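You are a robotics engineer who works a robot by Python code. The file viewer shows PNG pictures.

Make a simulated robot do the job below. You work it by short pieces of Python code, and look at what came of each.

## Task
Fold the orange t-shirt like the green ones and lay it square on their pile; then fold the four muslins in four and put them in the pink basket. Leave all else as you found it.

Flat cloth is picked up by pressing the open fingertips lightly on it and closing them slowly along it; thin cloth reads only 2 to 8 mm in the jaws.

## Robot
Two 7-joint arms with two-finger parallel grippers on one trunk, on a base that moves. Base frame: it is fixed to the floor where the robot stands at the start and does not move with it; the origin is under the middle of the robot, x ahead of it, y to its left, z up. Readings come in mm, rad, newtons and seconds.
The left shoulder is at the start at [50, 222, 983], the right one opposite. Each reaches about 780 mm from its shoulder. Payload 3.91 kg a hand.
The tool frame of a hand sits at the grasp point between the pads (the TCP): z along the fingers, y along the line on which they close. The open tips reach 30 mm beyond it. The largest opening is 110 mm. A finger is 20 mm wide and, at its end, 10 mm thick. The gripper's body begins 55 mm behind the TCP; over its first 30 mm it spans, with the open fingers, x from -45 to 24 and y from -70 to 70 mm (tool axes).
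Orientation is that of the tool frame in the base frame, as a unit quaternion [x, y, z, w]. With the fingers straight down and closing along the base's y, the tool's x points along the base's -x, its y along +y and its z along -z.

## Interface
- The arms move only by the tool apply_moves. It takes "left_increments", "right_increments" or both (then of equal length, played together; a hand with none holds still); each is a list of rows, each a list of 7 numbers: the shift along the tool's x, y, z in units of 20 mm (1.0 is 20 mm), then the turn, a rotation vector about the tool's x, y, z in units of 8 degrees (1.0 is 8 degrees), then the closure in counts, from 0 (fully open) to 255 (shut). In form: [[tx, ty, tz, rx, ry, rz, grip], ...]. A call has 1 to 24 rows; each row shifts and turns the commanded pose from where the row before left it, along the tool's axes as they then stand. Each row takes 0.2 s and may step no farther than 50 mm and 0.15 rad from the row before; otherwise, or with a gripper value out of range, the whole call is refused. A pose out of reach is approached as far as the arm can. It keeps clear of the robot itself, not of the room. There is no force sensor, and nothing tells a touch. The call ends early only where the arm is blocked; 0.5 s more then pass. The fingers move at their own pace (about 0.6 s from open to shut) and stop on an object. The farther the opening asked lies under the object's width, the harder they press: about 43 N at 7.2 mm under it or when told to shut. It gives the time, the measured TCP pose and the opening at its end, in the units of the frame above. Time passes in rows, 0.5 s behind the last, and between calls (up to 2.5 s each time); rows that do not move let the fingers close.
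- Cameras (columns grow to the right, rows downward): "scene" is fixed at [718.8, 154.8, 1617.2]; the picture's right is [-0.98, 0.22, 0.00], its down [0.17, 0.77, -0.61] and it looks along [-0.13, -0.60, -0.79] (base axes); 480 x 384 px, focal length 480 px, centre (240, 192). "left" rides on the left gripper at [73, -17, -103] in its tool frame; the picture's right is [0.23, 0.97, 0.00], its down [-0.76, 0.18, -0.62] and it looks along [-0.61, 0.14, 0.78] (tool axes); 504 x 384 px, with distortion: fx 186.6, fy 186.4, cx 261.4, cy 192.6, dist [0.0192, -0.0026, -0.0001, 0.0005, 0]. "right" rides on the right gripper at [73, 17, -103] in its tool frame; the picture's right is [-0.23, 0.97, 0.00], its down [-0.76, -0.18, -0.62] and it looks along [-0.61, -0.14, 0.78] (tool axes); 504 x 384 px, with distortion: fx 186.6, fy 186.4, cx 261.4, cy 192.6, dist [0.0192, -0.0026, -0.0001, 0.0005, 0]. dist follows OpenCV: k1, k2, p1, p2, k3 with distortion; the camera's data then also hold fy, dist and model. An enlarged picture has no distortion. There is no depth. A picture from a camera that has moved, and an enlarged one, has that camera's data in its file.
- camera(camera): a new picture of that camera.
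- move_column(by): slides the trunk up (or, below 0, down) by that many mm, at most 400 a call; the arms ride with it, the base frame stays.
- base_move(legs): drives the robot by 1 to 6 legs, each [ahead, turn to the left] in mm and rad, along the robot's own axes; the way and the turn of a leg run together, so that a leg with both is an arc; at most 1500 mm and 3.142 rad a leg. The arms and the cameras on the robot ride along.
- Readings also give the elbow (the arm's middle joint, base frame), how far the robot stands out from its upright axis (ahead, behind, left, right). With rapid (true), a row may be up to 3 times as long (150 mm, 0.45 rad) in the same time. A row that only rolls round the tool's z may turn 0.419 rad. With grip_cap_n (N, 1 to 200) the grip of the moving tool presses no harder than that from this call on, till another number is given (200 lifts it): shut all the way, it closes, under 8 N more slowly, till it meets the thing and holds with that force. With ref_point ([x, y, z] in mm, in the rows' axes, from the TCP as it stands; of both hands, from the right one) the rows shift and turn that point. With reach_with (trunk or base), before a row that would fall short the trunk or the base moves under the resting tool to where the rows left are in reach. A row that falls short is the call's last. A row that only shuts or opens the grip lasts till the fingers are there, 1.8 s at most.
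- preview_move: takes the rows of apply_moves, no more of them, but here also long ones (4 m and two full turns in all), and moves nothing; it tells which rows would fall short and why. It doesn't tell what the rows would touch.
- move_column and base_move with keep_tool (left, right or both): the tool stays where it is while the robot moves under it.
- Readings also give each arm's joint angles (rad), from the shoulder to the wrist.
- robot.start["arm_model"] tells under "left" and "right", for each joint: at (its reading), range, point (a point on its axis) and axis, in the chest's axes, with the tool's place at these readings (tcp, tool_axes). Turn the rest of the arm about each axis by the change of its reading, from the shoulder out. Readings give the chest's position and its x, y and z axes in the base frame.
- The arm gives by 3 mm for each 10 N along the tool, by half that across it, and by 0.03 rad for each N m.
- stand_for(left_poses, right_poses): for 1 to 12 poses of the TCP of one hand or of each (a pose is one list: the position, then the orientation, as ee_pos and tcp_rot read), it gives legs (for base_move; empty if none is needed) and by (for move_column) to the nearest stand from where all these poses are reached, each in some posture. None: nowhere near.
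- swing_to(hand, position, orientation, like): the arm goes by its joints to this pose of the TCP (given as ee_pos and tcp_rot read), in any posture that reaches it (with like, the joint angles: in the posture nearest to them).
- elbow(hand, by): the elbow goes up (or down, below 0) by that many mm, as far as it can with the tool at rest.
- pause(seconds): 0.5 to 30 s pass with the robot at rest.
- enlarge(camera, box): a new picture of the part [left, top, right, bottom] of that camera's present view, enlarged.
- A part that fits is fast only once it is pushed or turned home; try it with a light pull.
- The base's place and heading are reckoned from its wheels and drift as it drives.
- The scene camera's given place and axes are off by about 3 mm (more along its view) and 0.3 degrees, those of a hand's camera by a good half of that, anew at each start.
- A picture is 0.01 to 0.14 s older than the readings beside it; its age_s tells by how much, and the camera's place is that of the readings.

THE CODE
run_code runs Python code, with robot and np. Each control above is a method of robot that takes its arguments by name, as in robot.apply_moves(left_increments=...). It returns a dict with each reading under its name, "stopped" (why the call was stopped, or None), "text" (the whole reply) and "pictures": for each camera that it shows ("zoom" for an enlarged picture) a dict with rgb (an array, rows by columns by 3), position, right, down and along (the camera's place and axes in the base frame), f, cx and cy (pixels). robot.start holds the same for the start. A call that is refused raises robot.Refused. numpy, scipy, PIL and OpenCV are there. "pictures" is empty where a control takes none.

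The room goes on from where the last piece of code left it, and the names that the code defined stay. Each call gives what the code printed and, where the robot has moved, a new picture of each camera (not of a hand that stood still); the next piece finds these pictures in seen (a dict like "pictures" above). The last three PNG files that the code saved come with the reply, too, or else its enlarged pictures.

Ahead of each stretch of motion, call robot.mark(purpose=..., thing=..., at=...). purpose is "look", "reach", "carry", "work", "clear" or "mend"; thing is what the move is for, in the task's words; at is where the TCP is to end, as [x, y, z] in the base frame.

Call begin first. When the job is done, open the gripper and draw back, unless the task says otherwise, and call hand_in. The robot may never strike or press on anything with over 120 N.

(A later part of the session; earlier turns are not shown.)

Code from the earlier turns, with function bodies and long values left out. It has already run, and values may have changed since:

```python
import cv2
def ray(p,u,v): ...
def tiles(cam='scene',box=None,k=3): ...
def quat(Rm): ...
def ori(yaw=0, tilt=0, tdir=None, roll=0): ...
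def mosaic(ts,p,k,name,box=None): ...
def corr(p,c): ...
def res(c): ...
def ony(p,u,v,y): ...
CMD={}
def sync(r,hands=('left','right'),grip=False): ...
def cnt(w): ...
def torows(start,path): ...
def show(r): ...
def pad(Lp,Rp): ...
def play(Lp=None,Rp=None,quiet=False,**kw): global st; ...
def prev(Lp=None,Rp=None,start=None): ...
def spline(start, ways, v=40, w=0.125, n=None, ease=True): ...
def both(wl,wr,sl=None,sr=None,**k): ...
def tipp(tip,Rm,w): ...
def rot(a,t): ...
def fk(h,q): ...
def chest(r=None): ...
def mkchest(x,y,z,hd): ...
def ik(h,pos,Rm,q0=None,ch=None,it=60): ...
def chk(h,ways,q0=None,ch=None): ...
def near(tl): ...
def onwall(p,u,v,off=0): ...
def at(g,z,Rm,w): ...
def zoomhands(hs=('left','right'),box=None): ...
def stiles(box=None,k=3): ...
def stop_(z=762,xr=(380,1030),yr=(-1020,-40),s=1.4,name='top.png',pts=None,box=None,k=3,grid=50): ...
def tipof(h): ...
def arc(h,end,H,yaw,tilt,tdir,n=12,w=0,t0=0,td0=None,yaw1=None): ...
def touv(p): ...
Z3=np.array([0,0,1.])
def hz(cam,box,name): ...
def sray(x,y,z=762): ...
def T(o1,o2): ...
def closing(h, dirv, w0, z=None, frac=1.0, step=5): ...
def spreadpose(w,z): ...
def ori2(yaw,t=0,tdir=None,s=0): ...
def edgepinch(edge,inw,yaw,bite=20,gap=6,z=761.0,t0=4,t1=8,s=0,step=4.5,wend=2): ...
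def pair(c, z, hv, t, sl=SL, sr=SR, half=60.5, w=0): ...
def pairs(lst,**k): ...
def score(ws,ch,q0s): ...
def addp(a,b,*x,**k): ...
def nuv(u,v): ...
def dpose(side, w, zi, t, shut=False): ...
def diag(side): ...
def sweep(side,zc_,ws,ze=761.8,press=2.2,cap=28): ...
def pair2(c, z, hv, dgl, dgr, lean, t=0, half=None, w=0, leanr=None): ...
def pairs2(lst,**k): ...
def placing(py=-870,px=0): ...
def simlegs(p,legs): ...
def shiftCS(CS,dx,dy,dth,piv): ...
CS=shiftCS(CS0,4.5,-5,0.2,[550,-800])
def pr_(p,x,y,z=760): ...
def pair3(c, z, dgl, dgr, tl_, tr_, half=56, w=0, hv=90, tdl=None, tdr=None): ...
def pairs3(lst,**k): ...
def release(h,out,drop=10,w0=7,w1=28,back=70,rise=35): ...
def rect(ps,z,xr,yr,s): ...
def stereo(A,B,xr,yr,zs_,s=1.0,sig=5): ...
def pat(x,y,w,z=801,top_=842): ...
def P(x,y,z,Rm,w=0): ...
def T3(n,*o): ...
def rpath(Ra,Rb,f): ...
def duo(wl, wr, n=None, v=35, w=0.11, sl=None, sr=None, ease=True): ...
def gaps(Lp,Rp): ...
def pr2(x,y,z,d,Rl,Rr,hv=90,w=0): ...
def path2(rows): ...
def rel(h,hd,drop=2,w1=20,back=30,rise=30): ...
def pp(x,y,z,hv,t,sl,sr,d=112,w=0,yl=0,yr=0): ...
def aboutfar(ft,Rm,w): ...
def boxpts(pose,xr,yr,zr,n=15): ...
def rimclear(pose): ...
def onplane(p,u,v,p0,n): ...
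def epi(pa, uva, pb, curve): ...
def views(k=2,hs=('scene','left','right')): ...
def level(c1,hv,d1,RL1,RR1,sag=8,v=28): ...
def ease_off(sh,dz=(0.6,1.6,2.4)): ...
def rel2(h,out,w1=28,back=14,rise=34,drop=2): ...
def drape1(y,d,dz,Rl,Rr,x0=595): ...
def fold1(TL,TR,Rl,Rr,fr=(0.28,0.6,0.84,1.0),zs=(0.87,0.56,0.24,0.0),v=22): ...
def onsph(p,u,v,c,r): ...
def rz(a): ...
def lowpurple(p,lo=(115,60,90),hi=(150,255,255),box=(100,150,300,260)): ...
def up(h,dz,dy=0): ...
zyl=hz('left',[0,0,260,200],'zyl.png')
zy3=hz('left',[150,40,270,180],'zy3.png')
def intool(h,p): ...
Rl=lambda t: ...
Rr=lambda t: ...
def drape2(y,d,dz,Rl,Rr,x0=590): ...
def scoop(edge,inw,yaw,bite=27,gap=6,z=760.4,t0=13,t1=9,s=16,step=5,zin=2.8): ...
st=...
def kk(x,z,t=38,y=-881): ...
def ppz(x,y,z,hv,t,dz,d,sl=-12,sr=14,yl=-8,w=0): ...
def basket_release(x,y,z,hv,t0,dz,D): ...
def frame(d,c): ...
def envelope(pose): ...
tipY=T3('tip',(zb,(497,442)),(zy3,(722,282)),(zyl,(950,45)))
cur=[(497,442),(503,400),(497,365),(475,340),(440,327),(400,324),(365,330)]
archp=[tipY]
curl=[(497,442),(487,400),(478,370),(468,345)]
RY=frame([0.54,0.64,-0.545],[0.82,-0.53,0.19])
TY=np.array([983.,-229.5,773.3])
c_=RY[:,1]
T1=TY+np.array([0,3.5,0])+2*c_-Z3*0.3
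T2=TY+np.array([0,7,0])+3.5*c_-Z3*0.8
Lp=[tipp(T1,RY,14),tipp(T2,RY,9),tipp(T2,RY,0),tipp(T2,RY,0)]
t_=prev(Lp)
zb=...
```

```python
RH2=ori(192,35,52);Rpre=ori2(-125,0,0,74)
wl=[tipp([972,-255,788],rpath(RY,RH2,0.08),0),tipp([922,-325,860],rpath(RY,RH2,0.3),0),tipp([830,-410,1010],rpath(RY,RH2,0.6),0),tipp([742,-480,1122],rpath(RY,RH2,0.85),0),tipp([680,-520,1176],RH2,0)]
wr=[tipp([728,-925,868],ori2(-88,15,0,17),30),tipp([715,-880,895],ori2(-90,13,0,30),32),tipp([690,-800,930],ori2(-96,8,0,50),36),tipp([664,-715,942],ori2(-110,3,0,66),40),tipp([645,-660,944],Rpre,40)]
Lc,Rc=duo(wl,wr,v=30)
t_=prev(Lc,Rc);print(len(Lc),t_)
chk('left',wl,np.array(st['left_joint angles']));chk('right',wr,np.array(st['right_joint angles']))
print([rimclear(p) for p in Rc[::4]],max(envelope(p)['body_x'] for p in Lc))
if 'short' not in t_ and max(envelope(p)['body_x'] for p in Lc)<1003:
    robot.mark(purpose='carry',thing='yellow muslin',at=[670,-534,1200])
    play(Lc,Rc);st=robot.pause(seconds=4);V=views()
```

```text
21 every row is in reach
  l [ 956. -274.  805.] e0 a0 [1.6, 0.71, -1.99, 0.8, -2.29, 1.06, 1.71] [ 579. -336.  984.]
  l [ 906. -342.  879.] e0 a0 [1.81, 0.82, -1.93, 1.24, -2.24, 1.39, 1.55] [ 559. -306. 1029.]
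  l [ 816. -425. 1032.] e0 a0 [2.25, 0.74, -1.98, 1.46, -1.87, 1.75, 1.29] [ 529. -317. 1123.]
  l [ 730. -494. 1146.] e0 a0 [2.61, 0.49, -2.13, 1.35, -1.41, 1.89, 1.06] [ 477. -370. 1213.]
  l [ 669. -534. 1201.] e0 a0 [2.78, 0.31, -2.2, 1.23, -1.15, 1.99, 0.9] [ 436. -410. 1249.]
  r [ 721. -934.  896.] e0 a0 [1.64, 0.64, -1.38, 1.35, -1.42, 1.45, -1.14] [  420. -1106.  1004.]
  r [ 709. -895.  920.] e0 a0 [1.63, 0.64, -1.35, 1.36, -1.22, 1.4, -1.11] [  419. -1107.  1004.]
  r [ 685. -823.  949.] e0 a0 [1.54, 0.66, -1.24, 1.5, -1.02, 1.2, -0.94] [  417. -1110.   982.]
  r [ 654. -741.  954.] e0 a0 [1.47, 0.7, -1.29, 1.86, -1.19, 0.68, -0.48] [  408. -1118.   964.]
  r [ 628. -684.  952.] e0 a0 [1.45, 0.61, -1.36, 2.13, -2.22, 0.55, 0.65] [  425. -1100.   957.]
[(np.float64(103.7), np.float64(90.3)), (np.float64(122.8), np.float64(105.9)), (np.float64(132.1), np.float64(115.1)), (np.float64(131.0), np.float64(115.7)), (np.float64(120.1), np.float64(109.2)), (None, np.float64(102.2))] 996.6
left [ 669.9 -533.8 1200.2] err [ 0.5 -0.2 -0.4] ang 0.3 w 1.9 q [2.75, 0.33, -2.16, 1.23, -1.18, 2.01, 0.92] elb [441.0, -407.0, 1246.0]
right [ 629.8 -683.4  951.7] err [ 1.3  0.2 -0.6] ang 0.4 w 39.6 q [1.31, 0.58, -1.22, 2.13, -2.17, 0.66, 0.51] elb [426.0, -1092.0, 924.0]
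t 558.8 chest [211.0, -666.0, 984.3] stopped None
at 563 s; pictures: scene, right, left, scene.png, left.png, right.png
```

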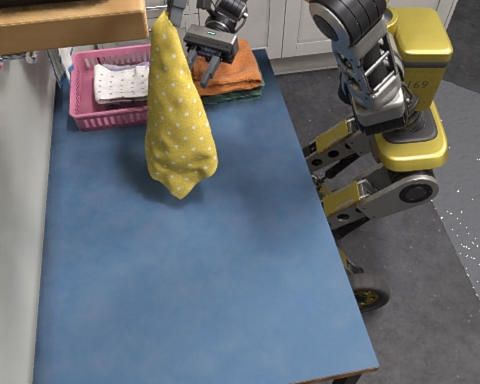

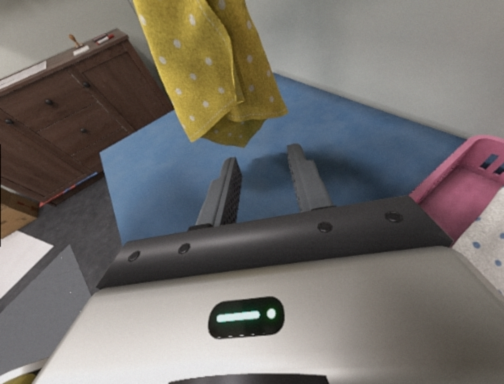

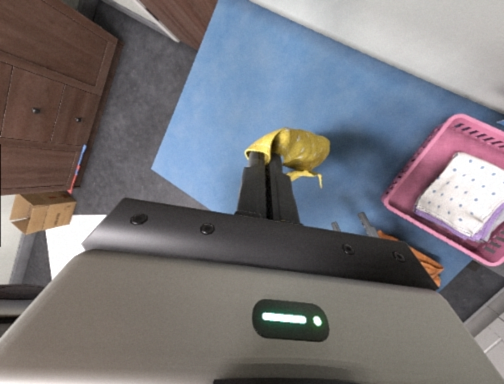

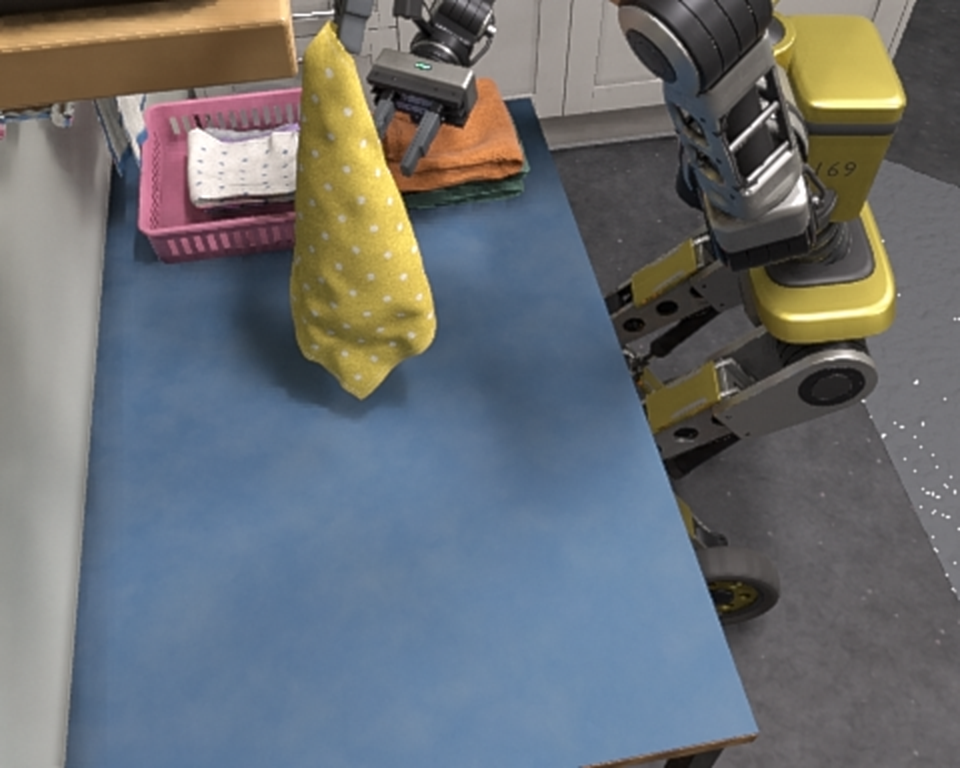

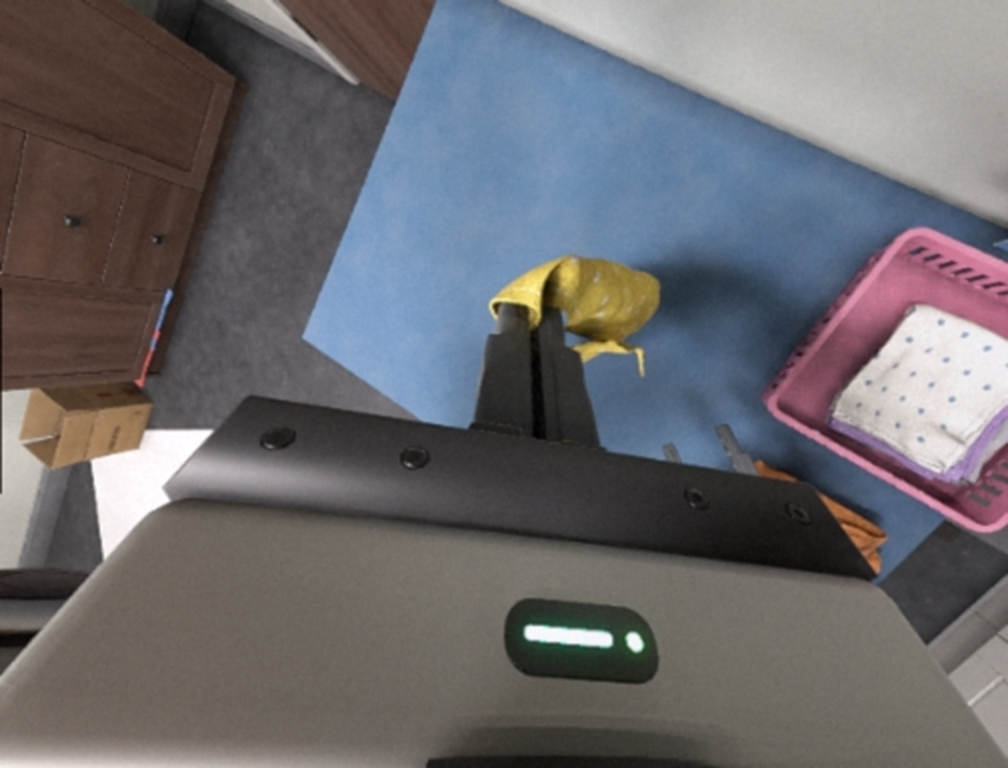

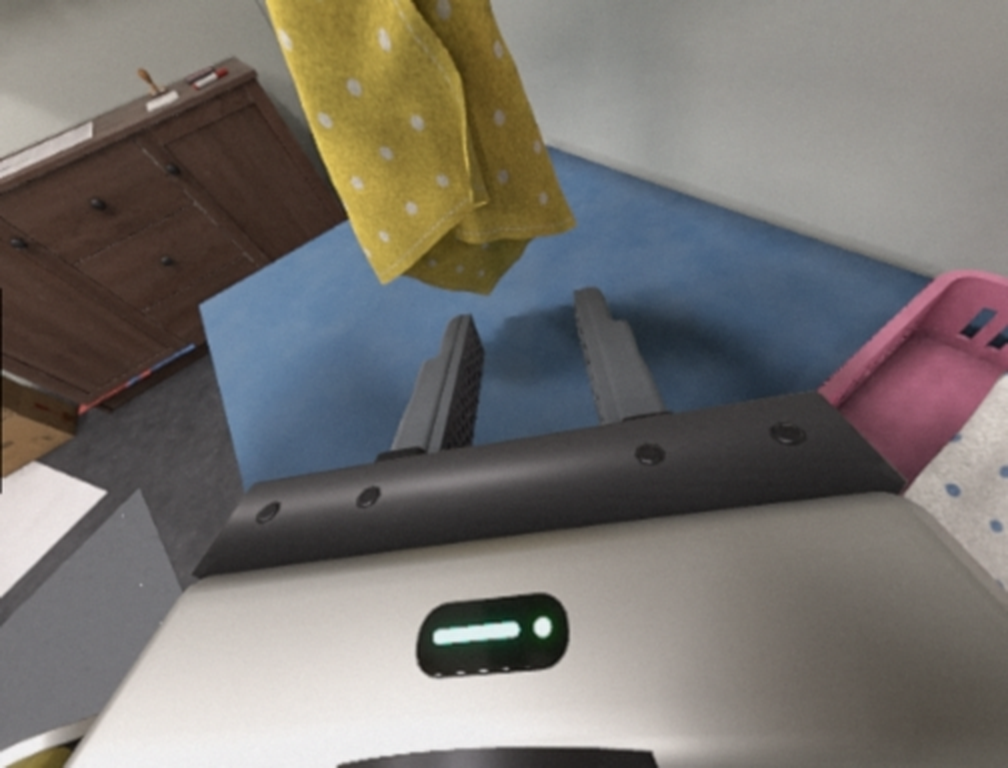

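```python
zb=hz('left',[235,115,345,200],'zb.png')
za=hz('right',[150,0,320,150],'za.png')
zc=corr(hz('scene',[130,0,230,80],'zc.png'),CS)
```

```text
at 563 s; pictures: zb.png, za.png, zc.png
```

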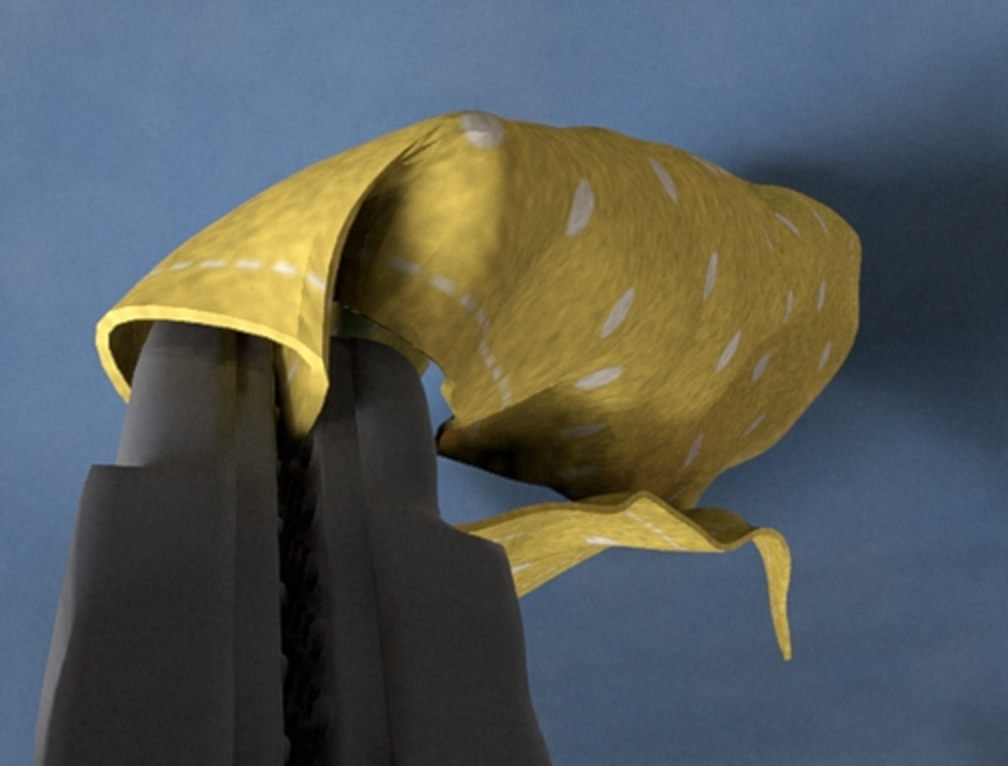

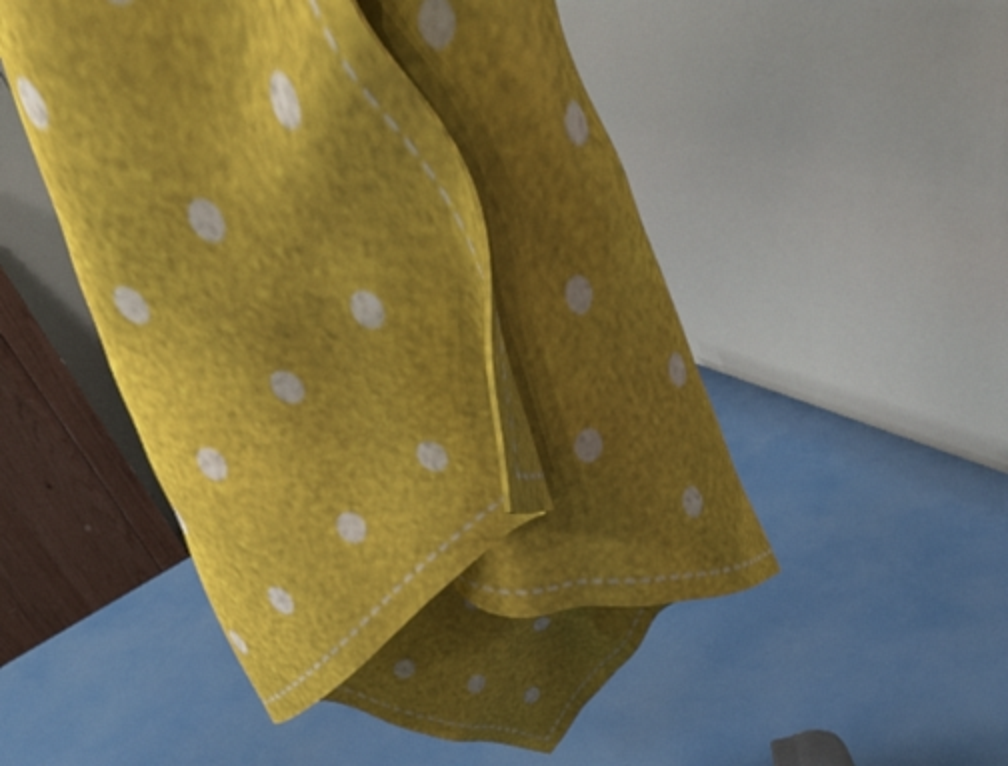

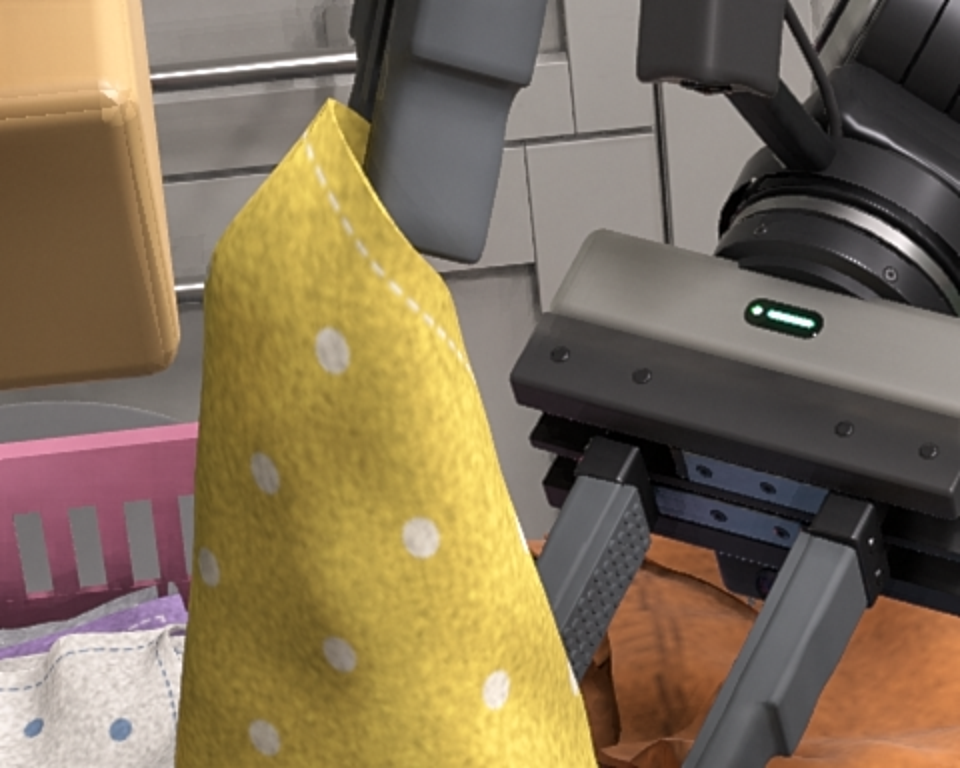

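```python
T3('corner',(zb,(787,660)),(za,(510,513)));T3('bend',(zb,(778,532)),(za,(550,510)))
wl=[tipp([682,-520,1176],ori(140,36,30),0),tipp([686,-520,1176],ori(85,44,10),0),tipp([690,-520,1176],ori(35,60,2),0),tipp([692,-520,1176],ori(5,72,0),0)]
Lp=spline(CMD['left'],wl,v=18,w=0.125)
print(len(Lp),prev(Lp));chk('left',wl,np.array(st['left_joint angles']))
```

```text
corner [ 673.1 -590.9  959.1] [0.6, 0.6]
bend [ 692.3 -575.   945.7] [2.1, 2.1]
27 every row is in reach
  l [ 667. -529. 1200.] e0 a0 [2.76, 0.51, -1.99, 1.42, -1.28, 1.91, 0.16] [ 442. -358. 1230.]
  l [ 665. -524. 1198.] e0 a0 [2.68, 0.72, -1.77, 1.65, -1.45, 1.82, -0.65] [ 453. -307. 1195.]
  l [ 664. -521. 1191.] e0 a0 [2.58, 0.88, -1.61, 1.94, -1.71, 1.72, -1.38] [ 461. -271. 1157.]
  l [ 663. -520. 1185.] e0 a0 [2.5, 0.97, -1.55, 2.13, -1.93, 1.66, -1.82] [ 465. -254. 1133.]
at 563 s; pictures: scene
```

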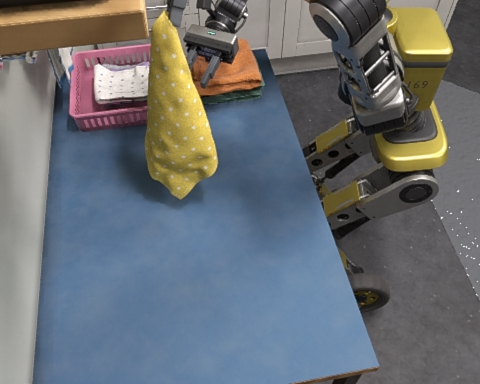

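```python
robot.mark(purpose='work',thing='yellow muslin',at=[663,-520,1185])
play(Lp);st=robot.pause(seconds=4);V=views()
```

```text
left [ 662.9 -519.9 1185.4] err [-0.6  0.1  0.1] ang 0.3 w 1.9 q [2.65, 0.97, -1.72, 2.13, -1.88, 1.57, -1.79] elb [445.0, -250.0, 1146.0]
right [ 629.6 -683.3  951.7] err [ 1.1  0.3 -0.6] ang 0.5 w 39.6 q [1.31, 0.58, -1.22, 2.13, -2.17, 0.66, 0.51] elb [426.0, -1091.0, 924.0]
t 568.9 chest [210.9, -665.9, 984.7] stopped None
at 573 s; pictures: scene, left, scene.png, left.png, right.png
```

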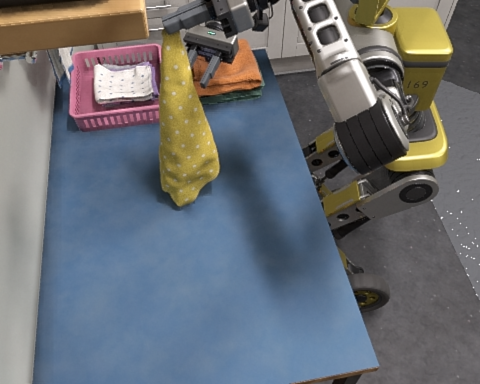

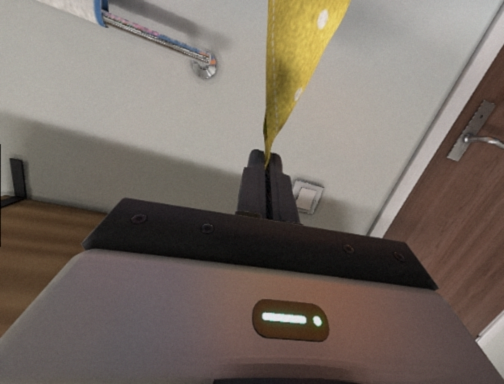

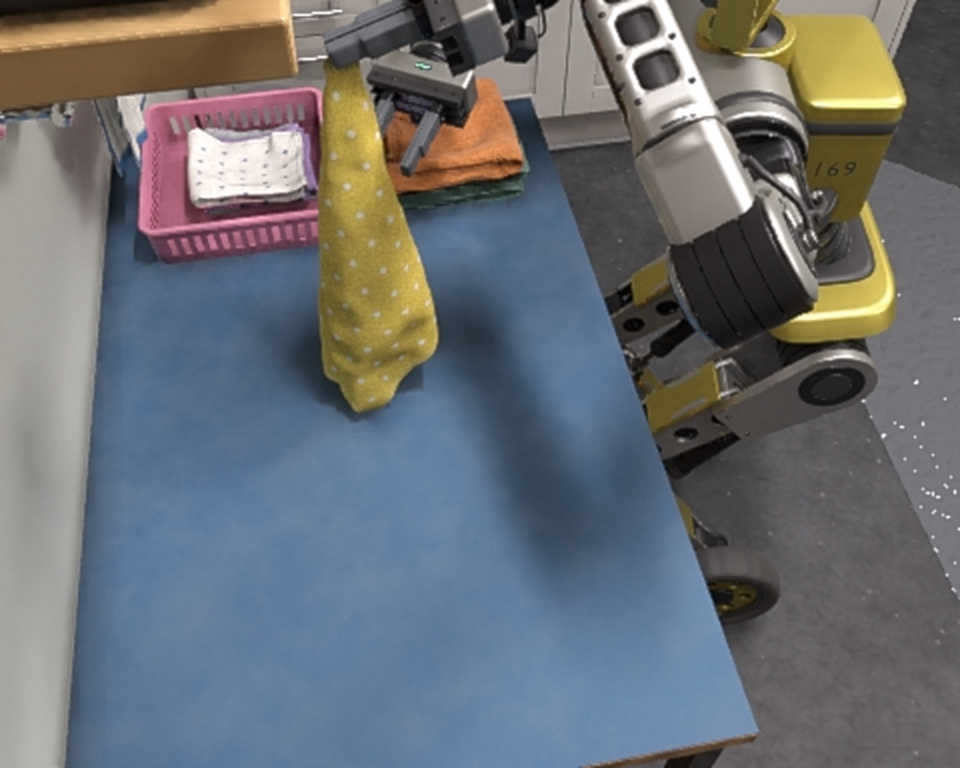

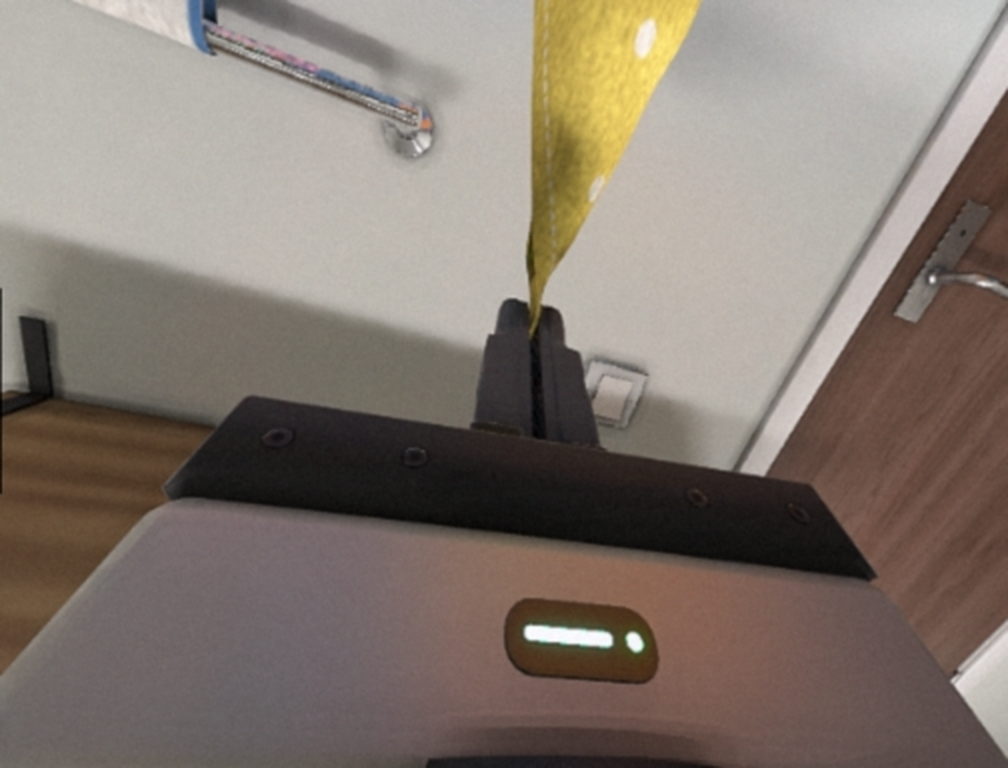

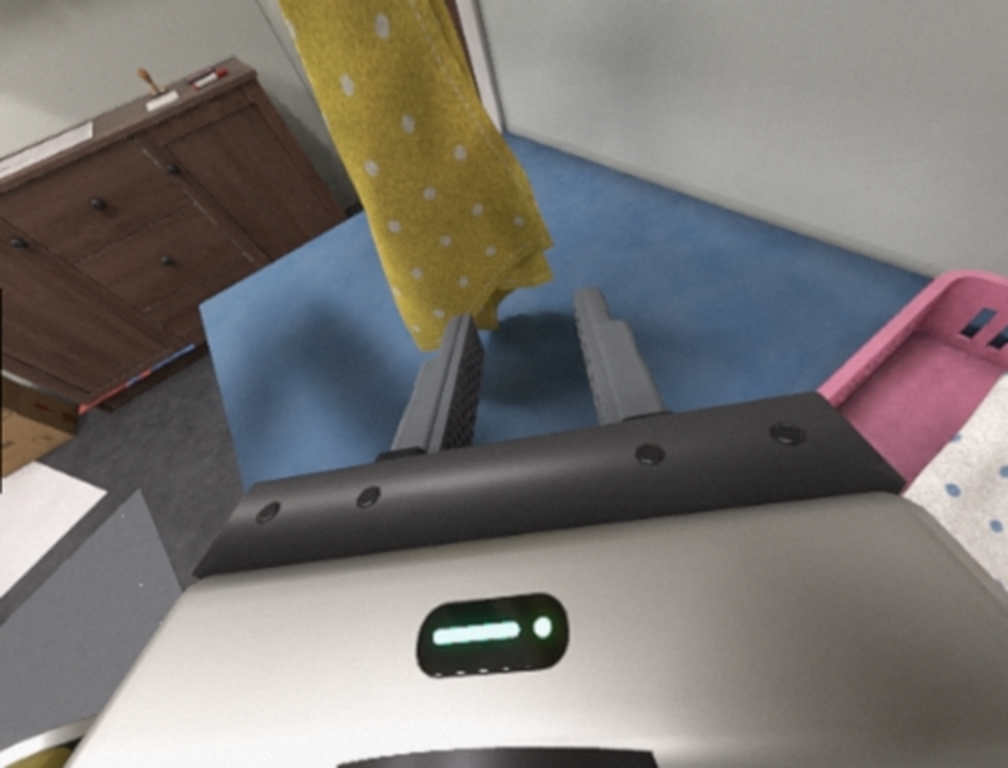

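```python
za=hz('right',[185,45,305,165],'za.png')
zc=corr(hz('scene',[140,100,240,215],'zc.png'),CS)
zb=hz('left',[200,0,400,180],'zb.png')
```

```text
at 573 s; pictures: za.png, zc.png, zb.png
```

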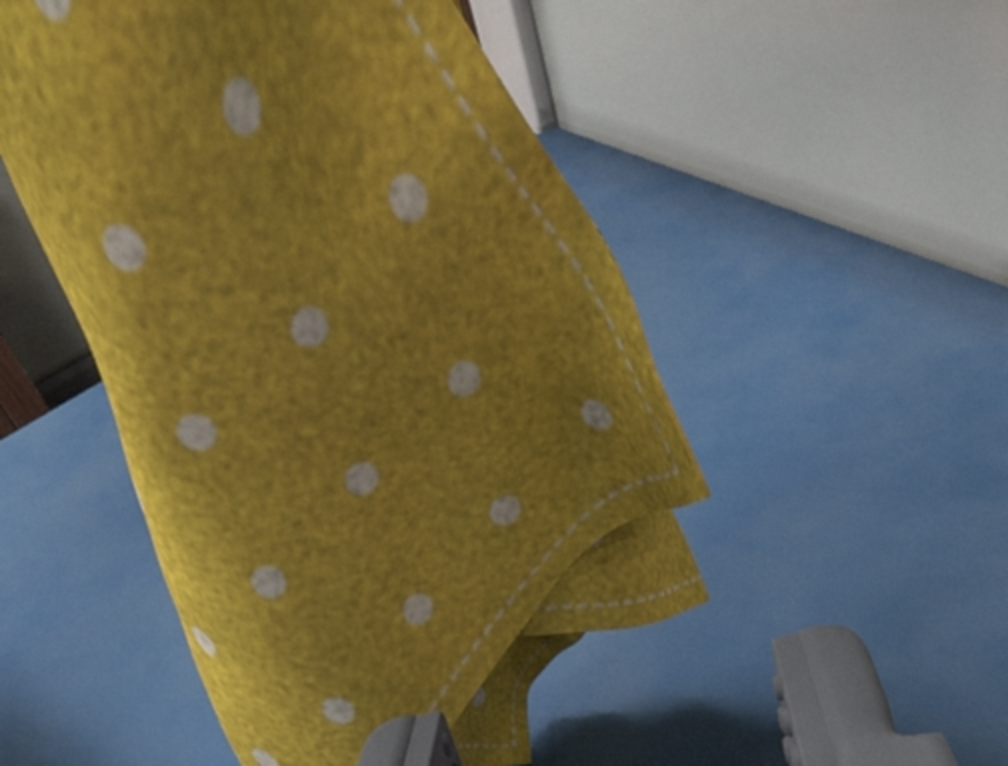

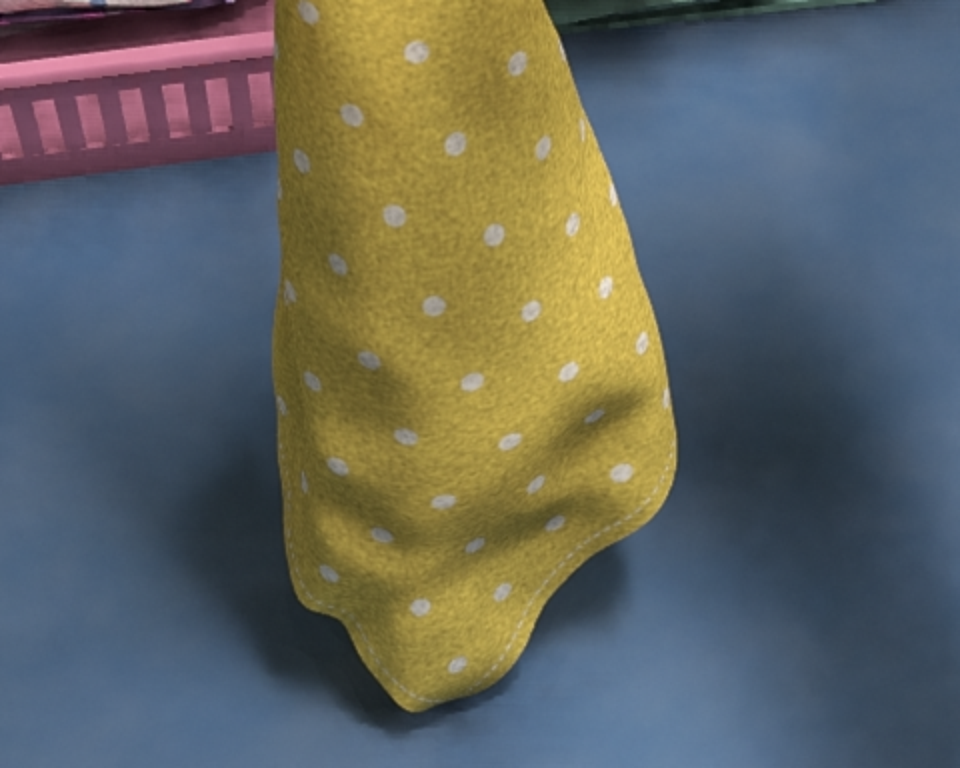

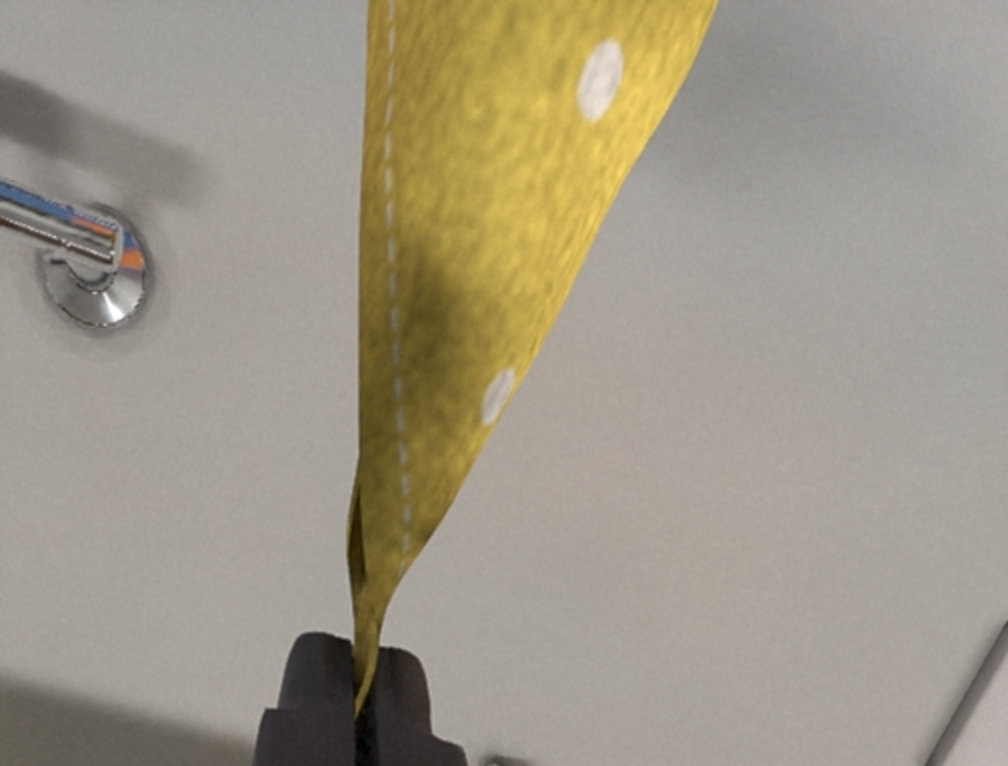

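```python
def dotpose(p,obs,pitch=27.5):
    obj=np.array([[ (j+0.5*i)*pitch,i*pitch,0] for (i,j),_ in obs],float);img=np.array([uv for _,uv in obs],float)/2
    K=np.array([[p['f'],0,p['cx']],[0,p['f'],p['cy']],[0,0,1.]]);Cm=np.stack([p['right'],p['down'],p['along']],1)
    n,rv,tv,er=cv2.solvePnPGeneric(obj,img,K,None,flags=cv2.SOLVEPNP_IPPE);out=[]
    for r_,t_,e in zip(rv,tv,er):
        r_,t_=cv2.solvePnPRefineLM(obj,img,K,None,r_,t_);Rm=Cm@cv2.Rodrigues(r_)[0];o=Cm@t_.ravel()+np.array(p['position'])
        e=np.abs(cv2.projectPoints(obj,r_,t_,K,None)[0][:,0]-img).mean();out.append((o,Rm,e))
        print('o',np.round(o),'along hem',np.round(Rm[:,0],2).tolist(),'across',np.round(Rm[:,1],2).tolist(),'heading %.0f'%np.degrees(np.arctan2(Rm[1,1],Rm[0,1])),'err %.2f'%e)
    return min(out,key=lambda x:x[2])
def onplane(p,uv,o,Rm):
    a,d=ray(p,uv[0]/2,uv[1]/2);return a+d*((o-a)@Rm[:,2])/(d@Rm[:,2])
obs=[((0,0),(309,326)),((1,0),(463,378)),((2,0),(596,414)),((0,1),(361,478)),((1,1),(505,509)),((0,2),(417,608)),((1,-1),(408,197)),((0,-1),(240,105))]
o,Rm,e=dotpose(za,obs);cY=onplane(za,(709,496),o,Rm);print(cY,np.linalg.norm(cY-tipof('left')))
for r in (262,270,278): print(onsph(za,709,496,tipof('left'),r))
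```

```text
o [ 669. -552.  958.] along hem [-0.25, -0.47, -0.85] across [0.94, 0.1, -0.33] heading 6 err 3.32
o [ 673. -541.  952.] along hem [-0.18, -0.31, -0.93] across [0.51, -0.84, 0.18] heading -59 err 4.65
[ 733.1 -567.8  887.7] 295.07477326328984
([array([ 627. , -717.3, 1016.3]), array([ 694.1, -622.8,  935. ])], 252.3)
([array([ 615. , -734.3, 1030.9]), array([ 706.2, -605.8,  920.4])], 252.3)
([array([ 605.2, -748. , 1042.8]), array([ 715.9, -592. ,  908.6])], 252.3)
at 573 s; pictures: none, as the robot has not moved
```

```python
robot.mark(purpose='reach',thing='yellow muslin',at=[662,-685,948])
wl=[tipp([704,-520,1186],ori(-28,73,-30),0),tipp([716,-520,1190],ori(-60,74,-60),0)]
wr=[tipp([652,-662,944],ori2(-108,0,0,76),40),tipp([662,-655,942],ori2(-92,0,0,78),40)]
Lc,Rc=duo(wl,wr,v=18,w=0.07);t_=prev(Lc,Rc);print(len(Lc),t_)
chk('left',wl,np.array(st['left_joint angles']));chk('right',wr,np.array(st['right_joint angles']))
if 'short' not in t_:
    play(Lc,Rc);st=robot.pause(seconds=4);V=views()
```

```text
17 left hand would fall short: row 15, 16 (row 15: joint 7 at its end (1 is at the shoulder); short by 2.0 mm and 0.052 rad; another posture of the arm reaches the last pose; with reach_with the robot looks for a place from which the rows are in reach)
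  l [ 679. -506. 1195.] e0 a0 [2.37, 1.25, -1.42, 2.03, -1.61, 1.17, -2.47] [ 442. -207. 1067.]
  l [ 702. -495. 1198.] e0 a10 [1.42, 0.88, -0.18, 1.68, -1.47, 1.56, -2.99] [ 546. -281.  975.]
  r [ 643. -690.  951.] e0 a0 [1.35, 0.6, -1.26, 1.89, -1.24, 0.52, -0.45] [  425. -1096.   934.]
  r [ 661. -684.  948.] e0 a0 [1.23, 0.42, -1.08, 1.56, -0.91, 0.9, -0.94] [  449. -1053.   901.]
at 573 s; pictures: scene
```

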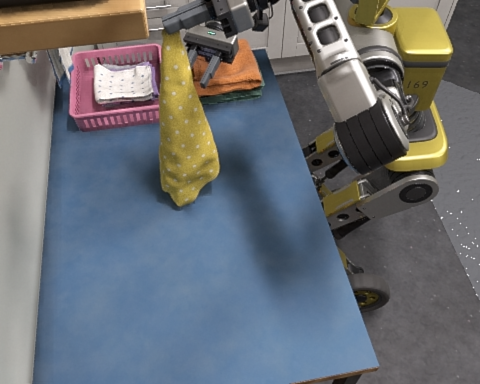

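```python
wl=[tipp([700,-520,1186],ori(-20,73,-20),0),tipp([708,-520,1190],ori(-45,74,-45),0)]
wr=[tipp([660,-664,944],ori2(-102,0,0,76),40),tipp([684,-660,942],ori2(-78,0,0,78),40)]
Lc,Rc=duo(wl,wr,v=18,w=0.07);t_=prev(Lc,Rc);print(len(Lc),t_)
chk('left',wl,np.array(st['left_joint angles']));chk('right',wr+[tipp([668,-565,930],ori2(-78,0,0,78),40)],np.array(st['right_joint angles']));print(rimclear(Rc[-1]))
if 'short' not in t_:
    play(Lc,Rc);st=robot.pause(seconds=4);V=views()
```

```text
13 every row is in reach
  l [ 673. -510. 1195.] e0 a0 [2.4, 1.18, -1.43, 2.09, -1.77, 1.33, -2.28] [ 450. -218. 1084.]
  l [ 688. -500. 1198.] e0 a0 [2.16, 1.3, -1.24, 1.89, -1.32, 1.07, -2.91] [ 446. -202. 1045.]
  r [ 654. -692.  951.] e0 a0 [1.29, 0.53, -1.17, 1.76, -1.07, 0.69, -0.69] [  433. -1082.   918.]
  r [ 690. -689.  948.] e0 a0 [1.31, 0.22, -1.07, 1.12, -0.74, 1.3, -1.22] [  482. -1003.   919.]
  r [ 674. -594.  936.] e0 a0 [1.32, 0.06, -1.17, 1.14, -0.77, 1.1, -1.19] [ 495. -956.  918.]
(np.float64(96.7), np.float64(97.8))
left [ 687.5 -499.3 1198.1] err [-0.1  0.3 -0.2] ang 0.1 w 1.9 q [2.43, 1.31, -1.56, 1.88, -1.25, 1.0, -2.94] elb [430.0, -198.0, 1058.0]
right [ 690.5 -687.7  947.9] err [ 0.4  1.  -0.3] ang 0.5 w 39.6 q [1.29, 0.2, -1.02, 1.12, -0.8, 1.32, -1.2] elb [482.0, -998.0, 914.0]
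t 576.6 chest [210.9, -665.9, 984.5] stopped None
at 581 s; pictures: scene, right, left, scene.png, left.png, right.png
```

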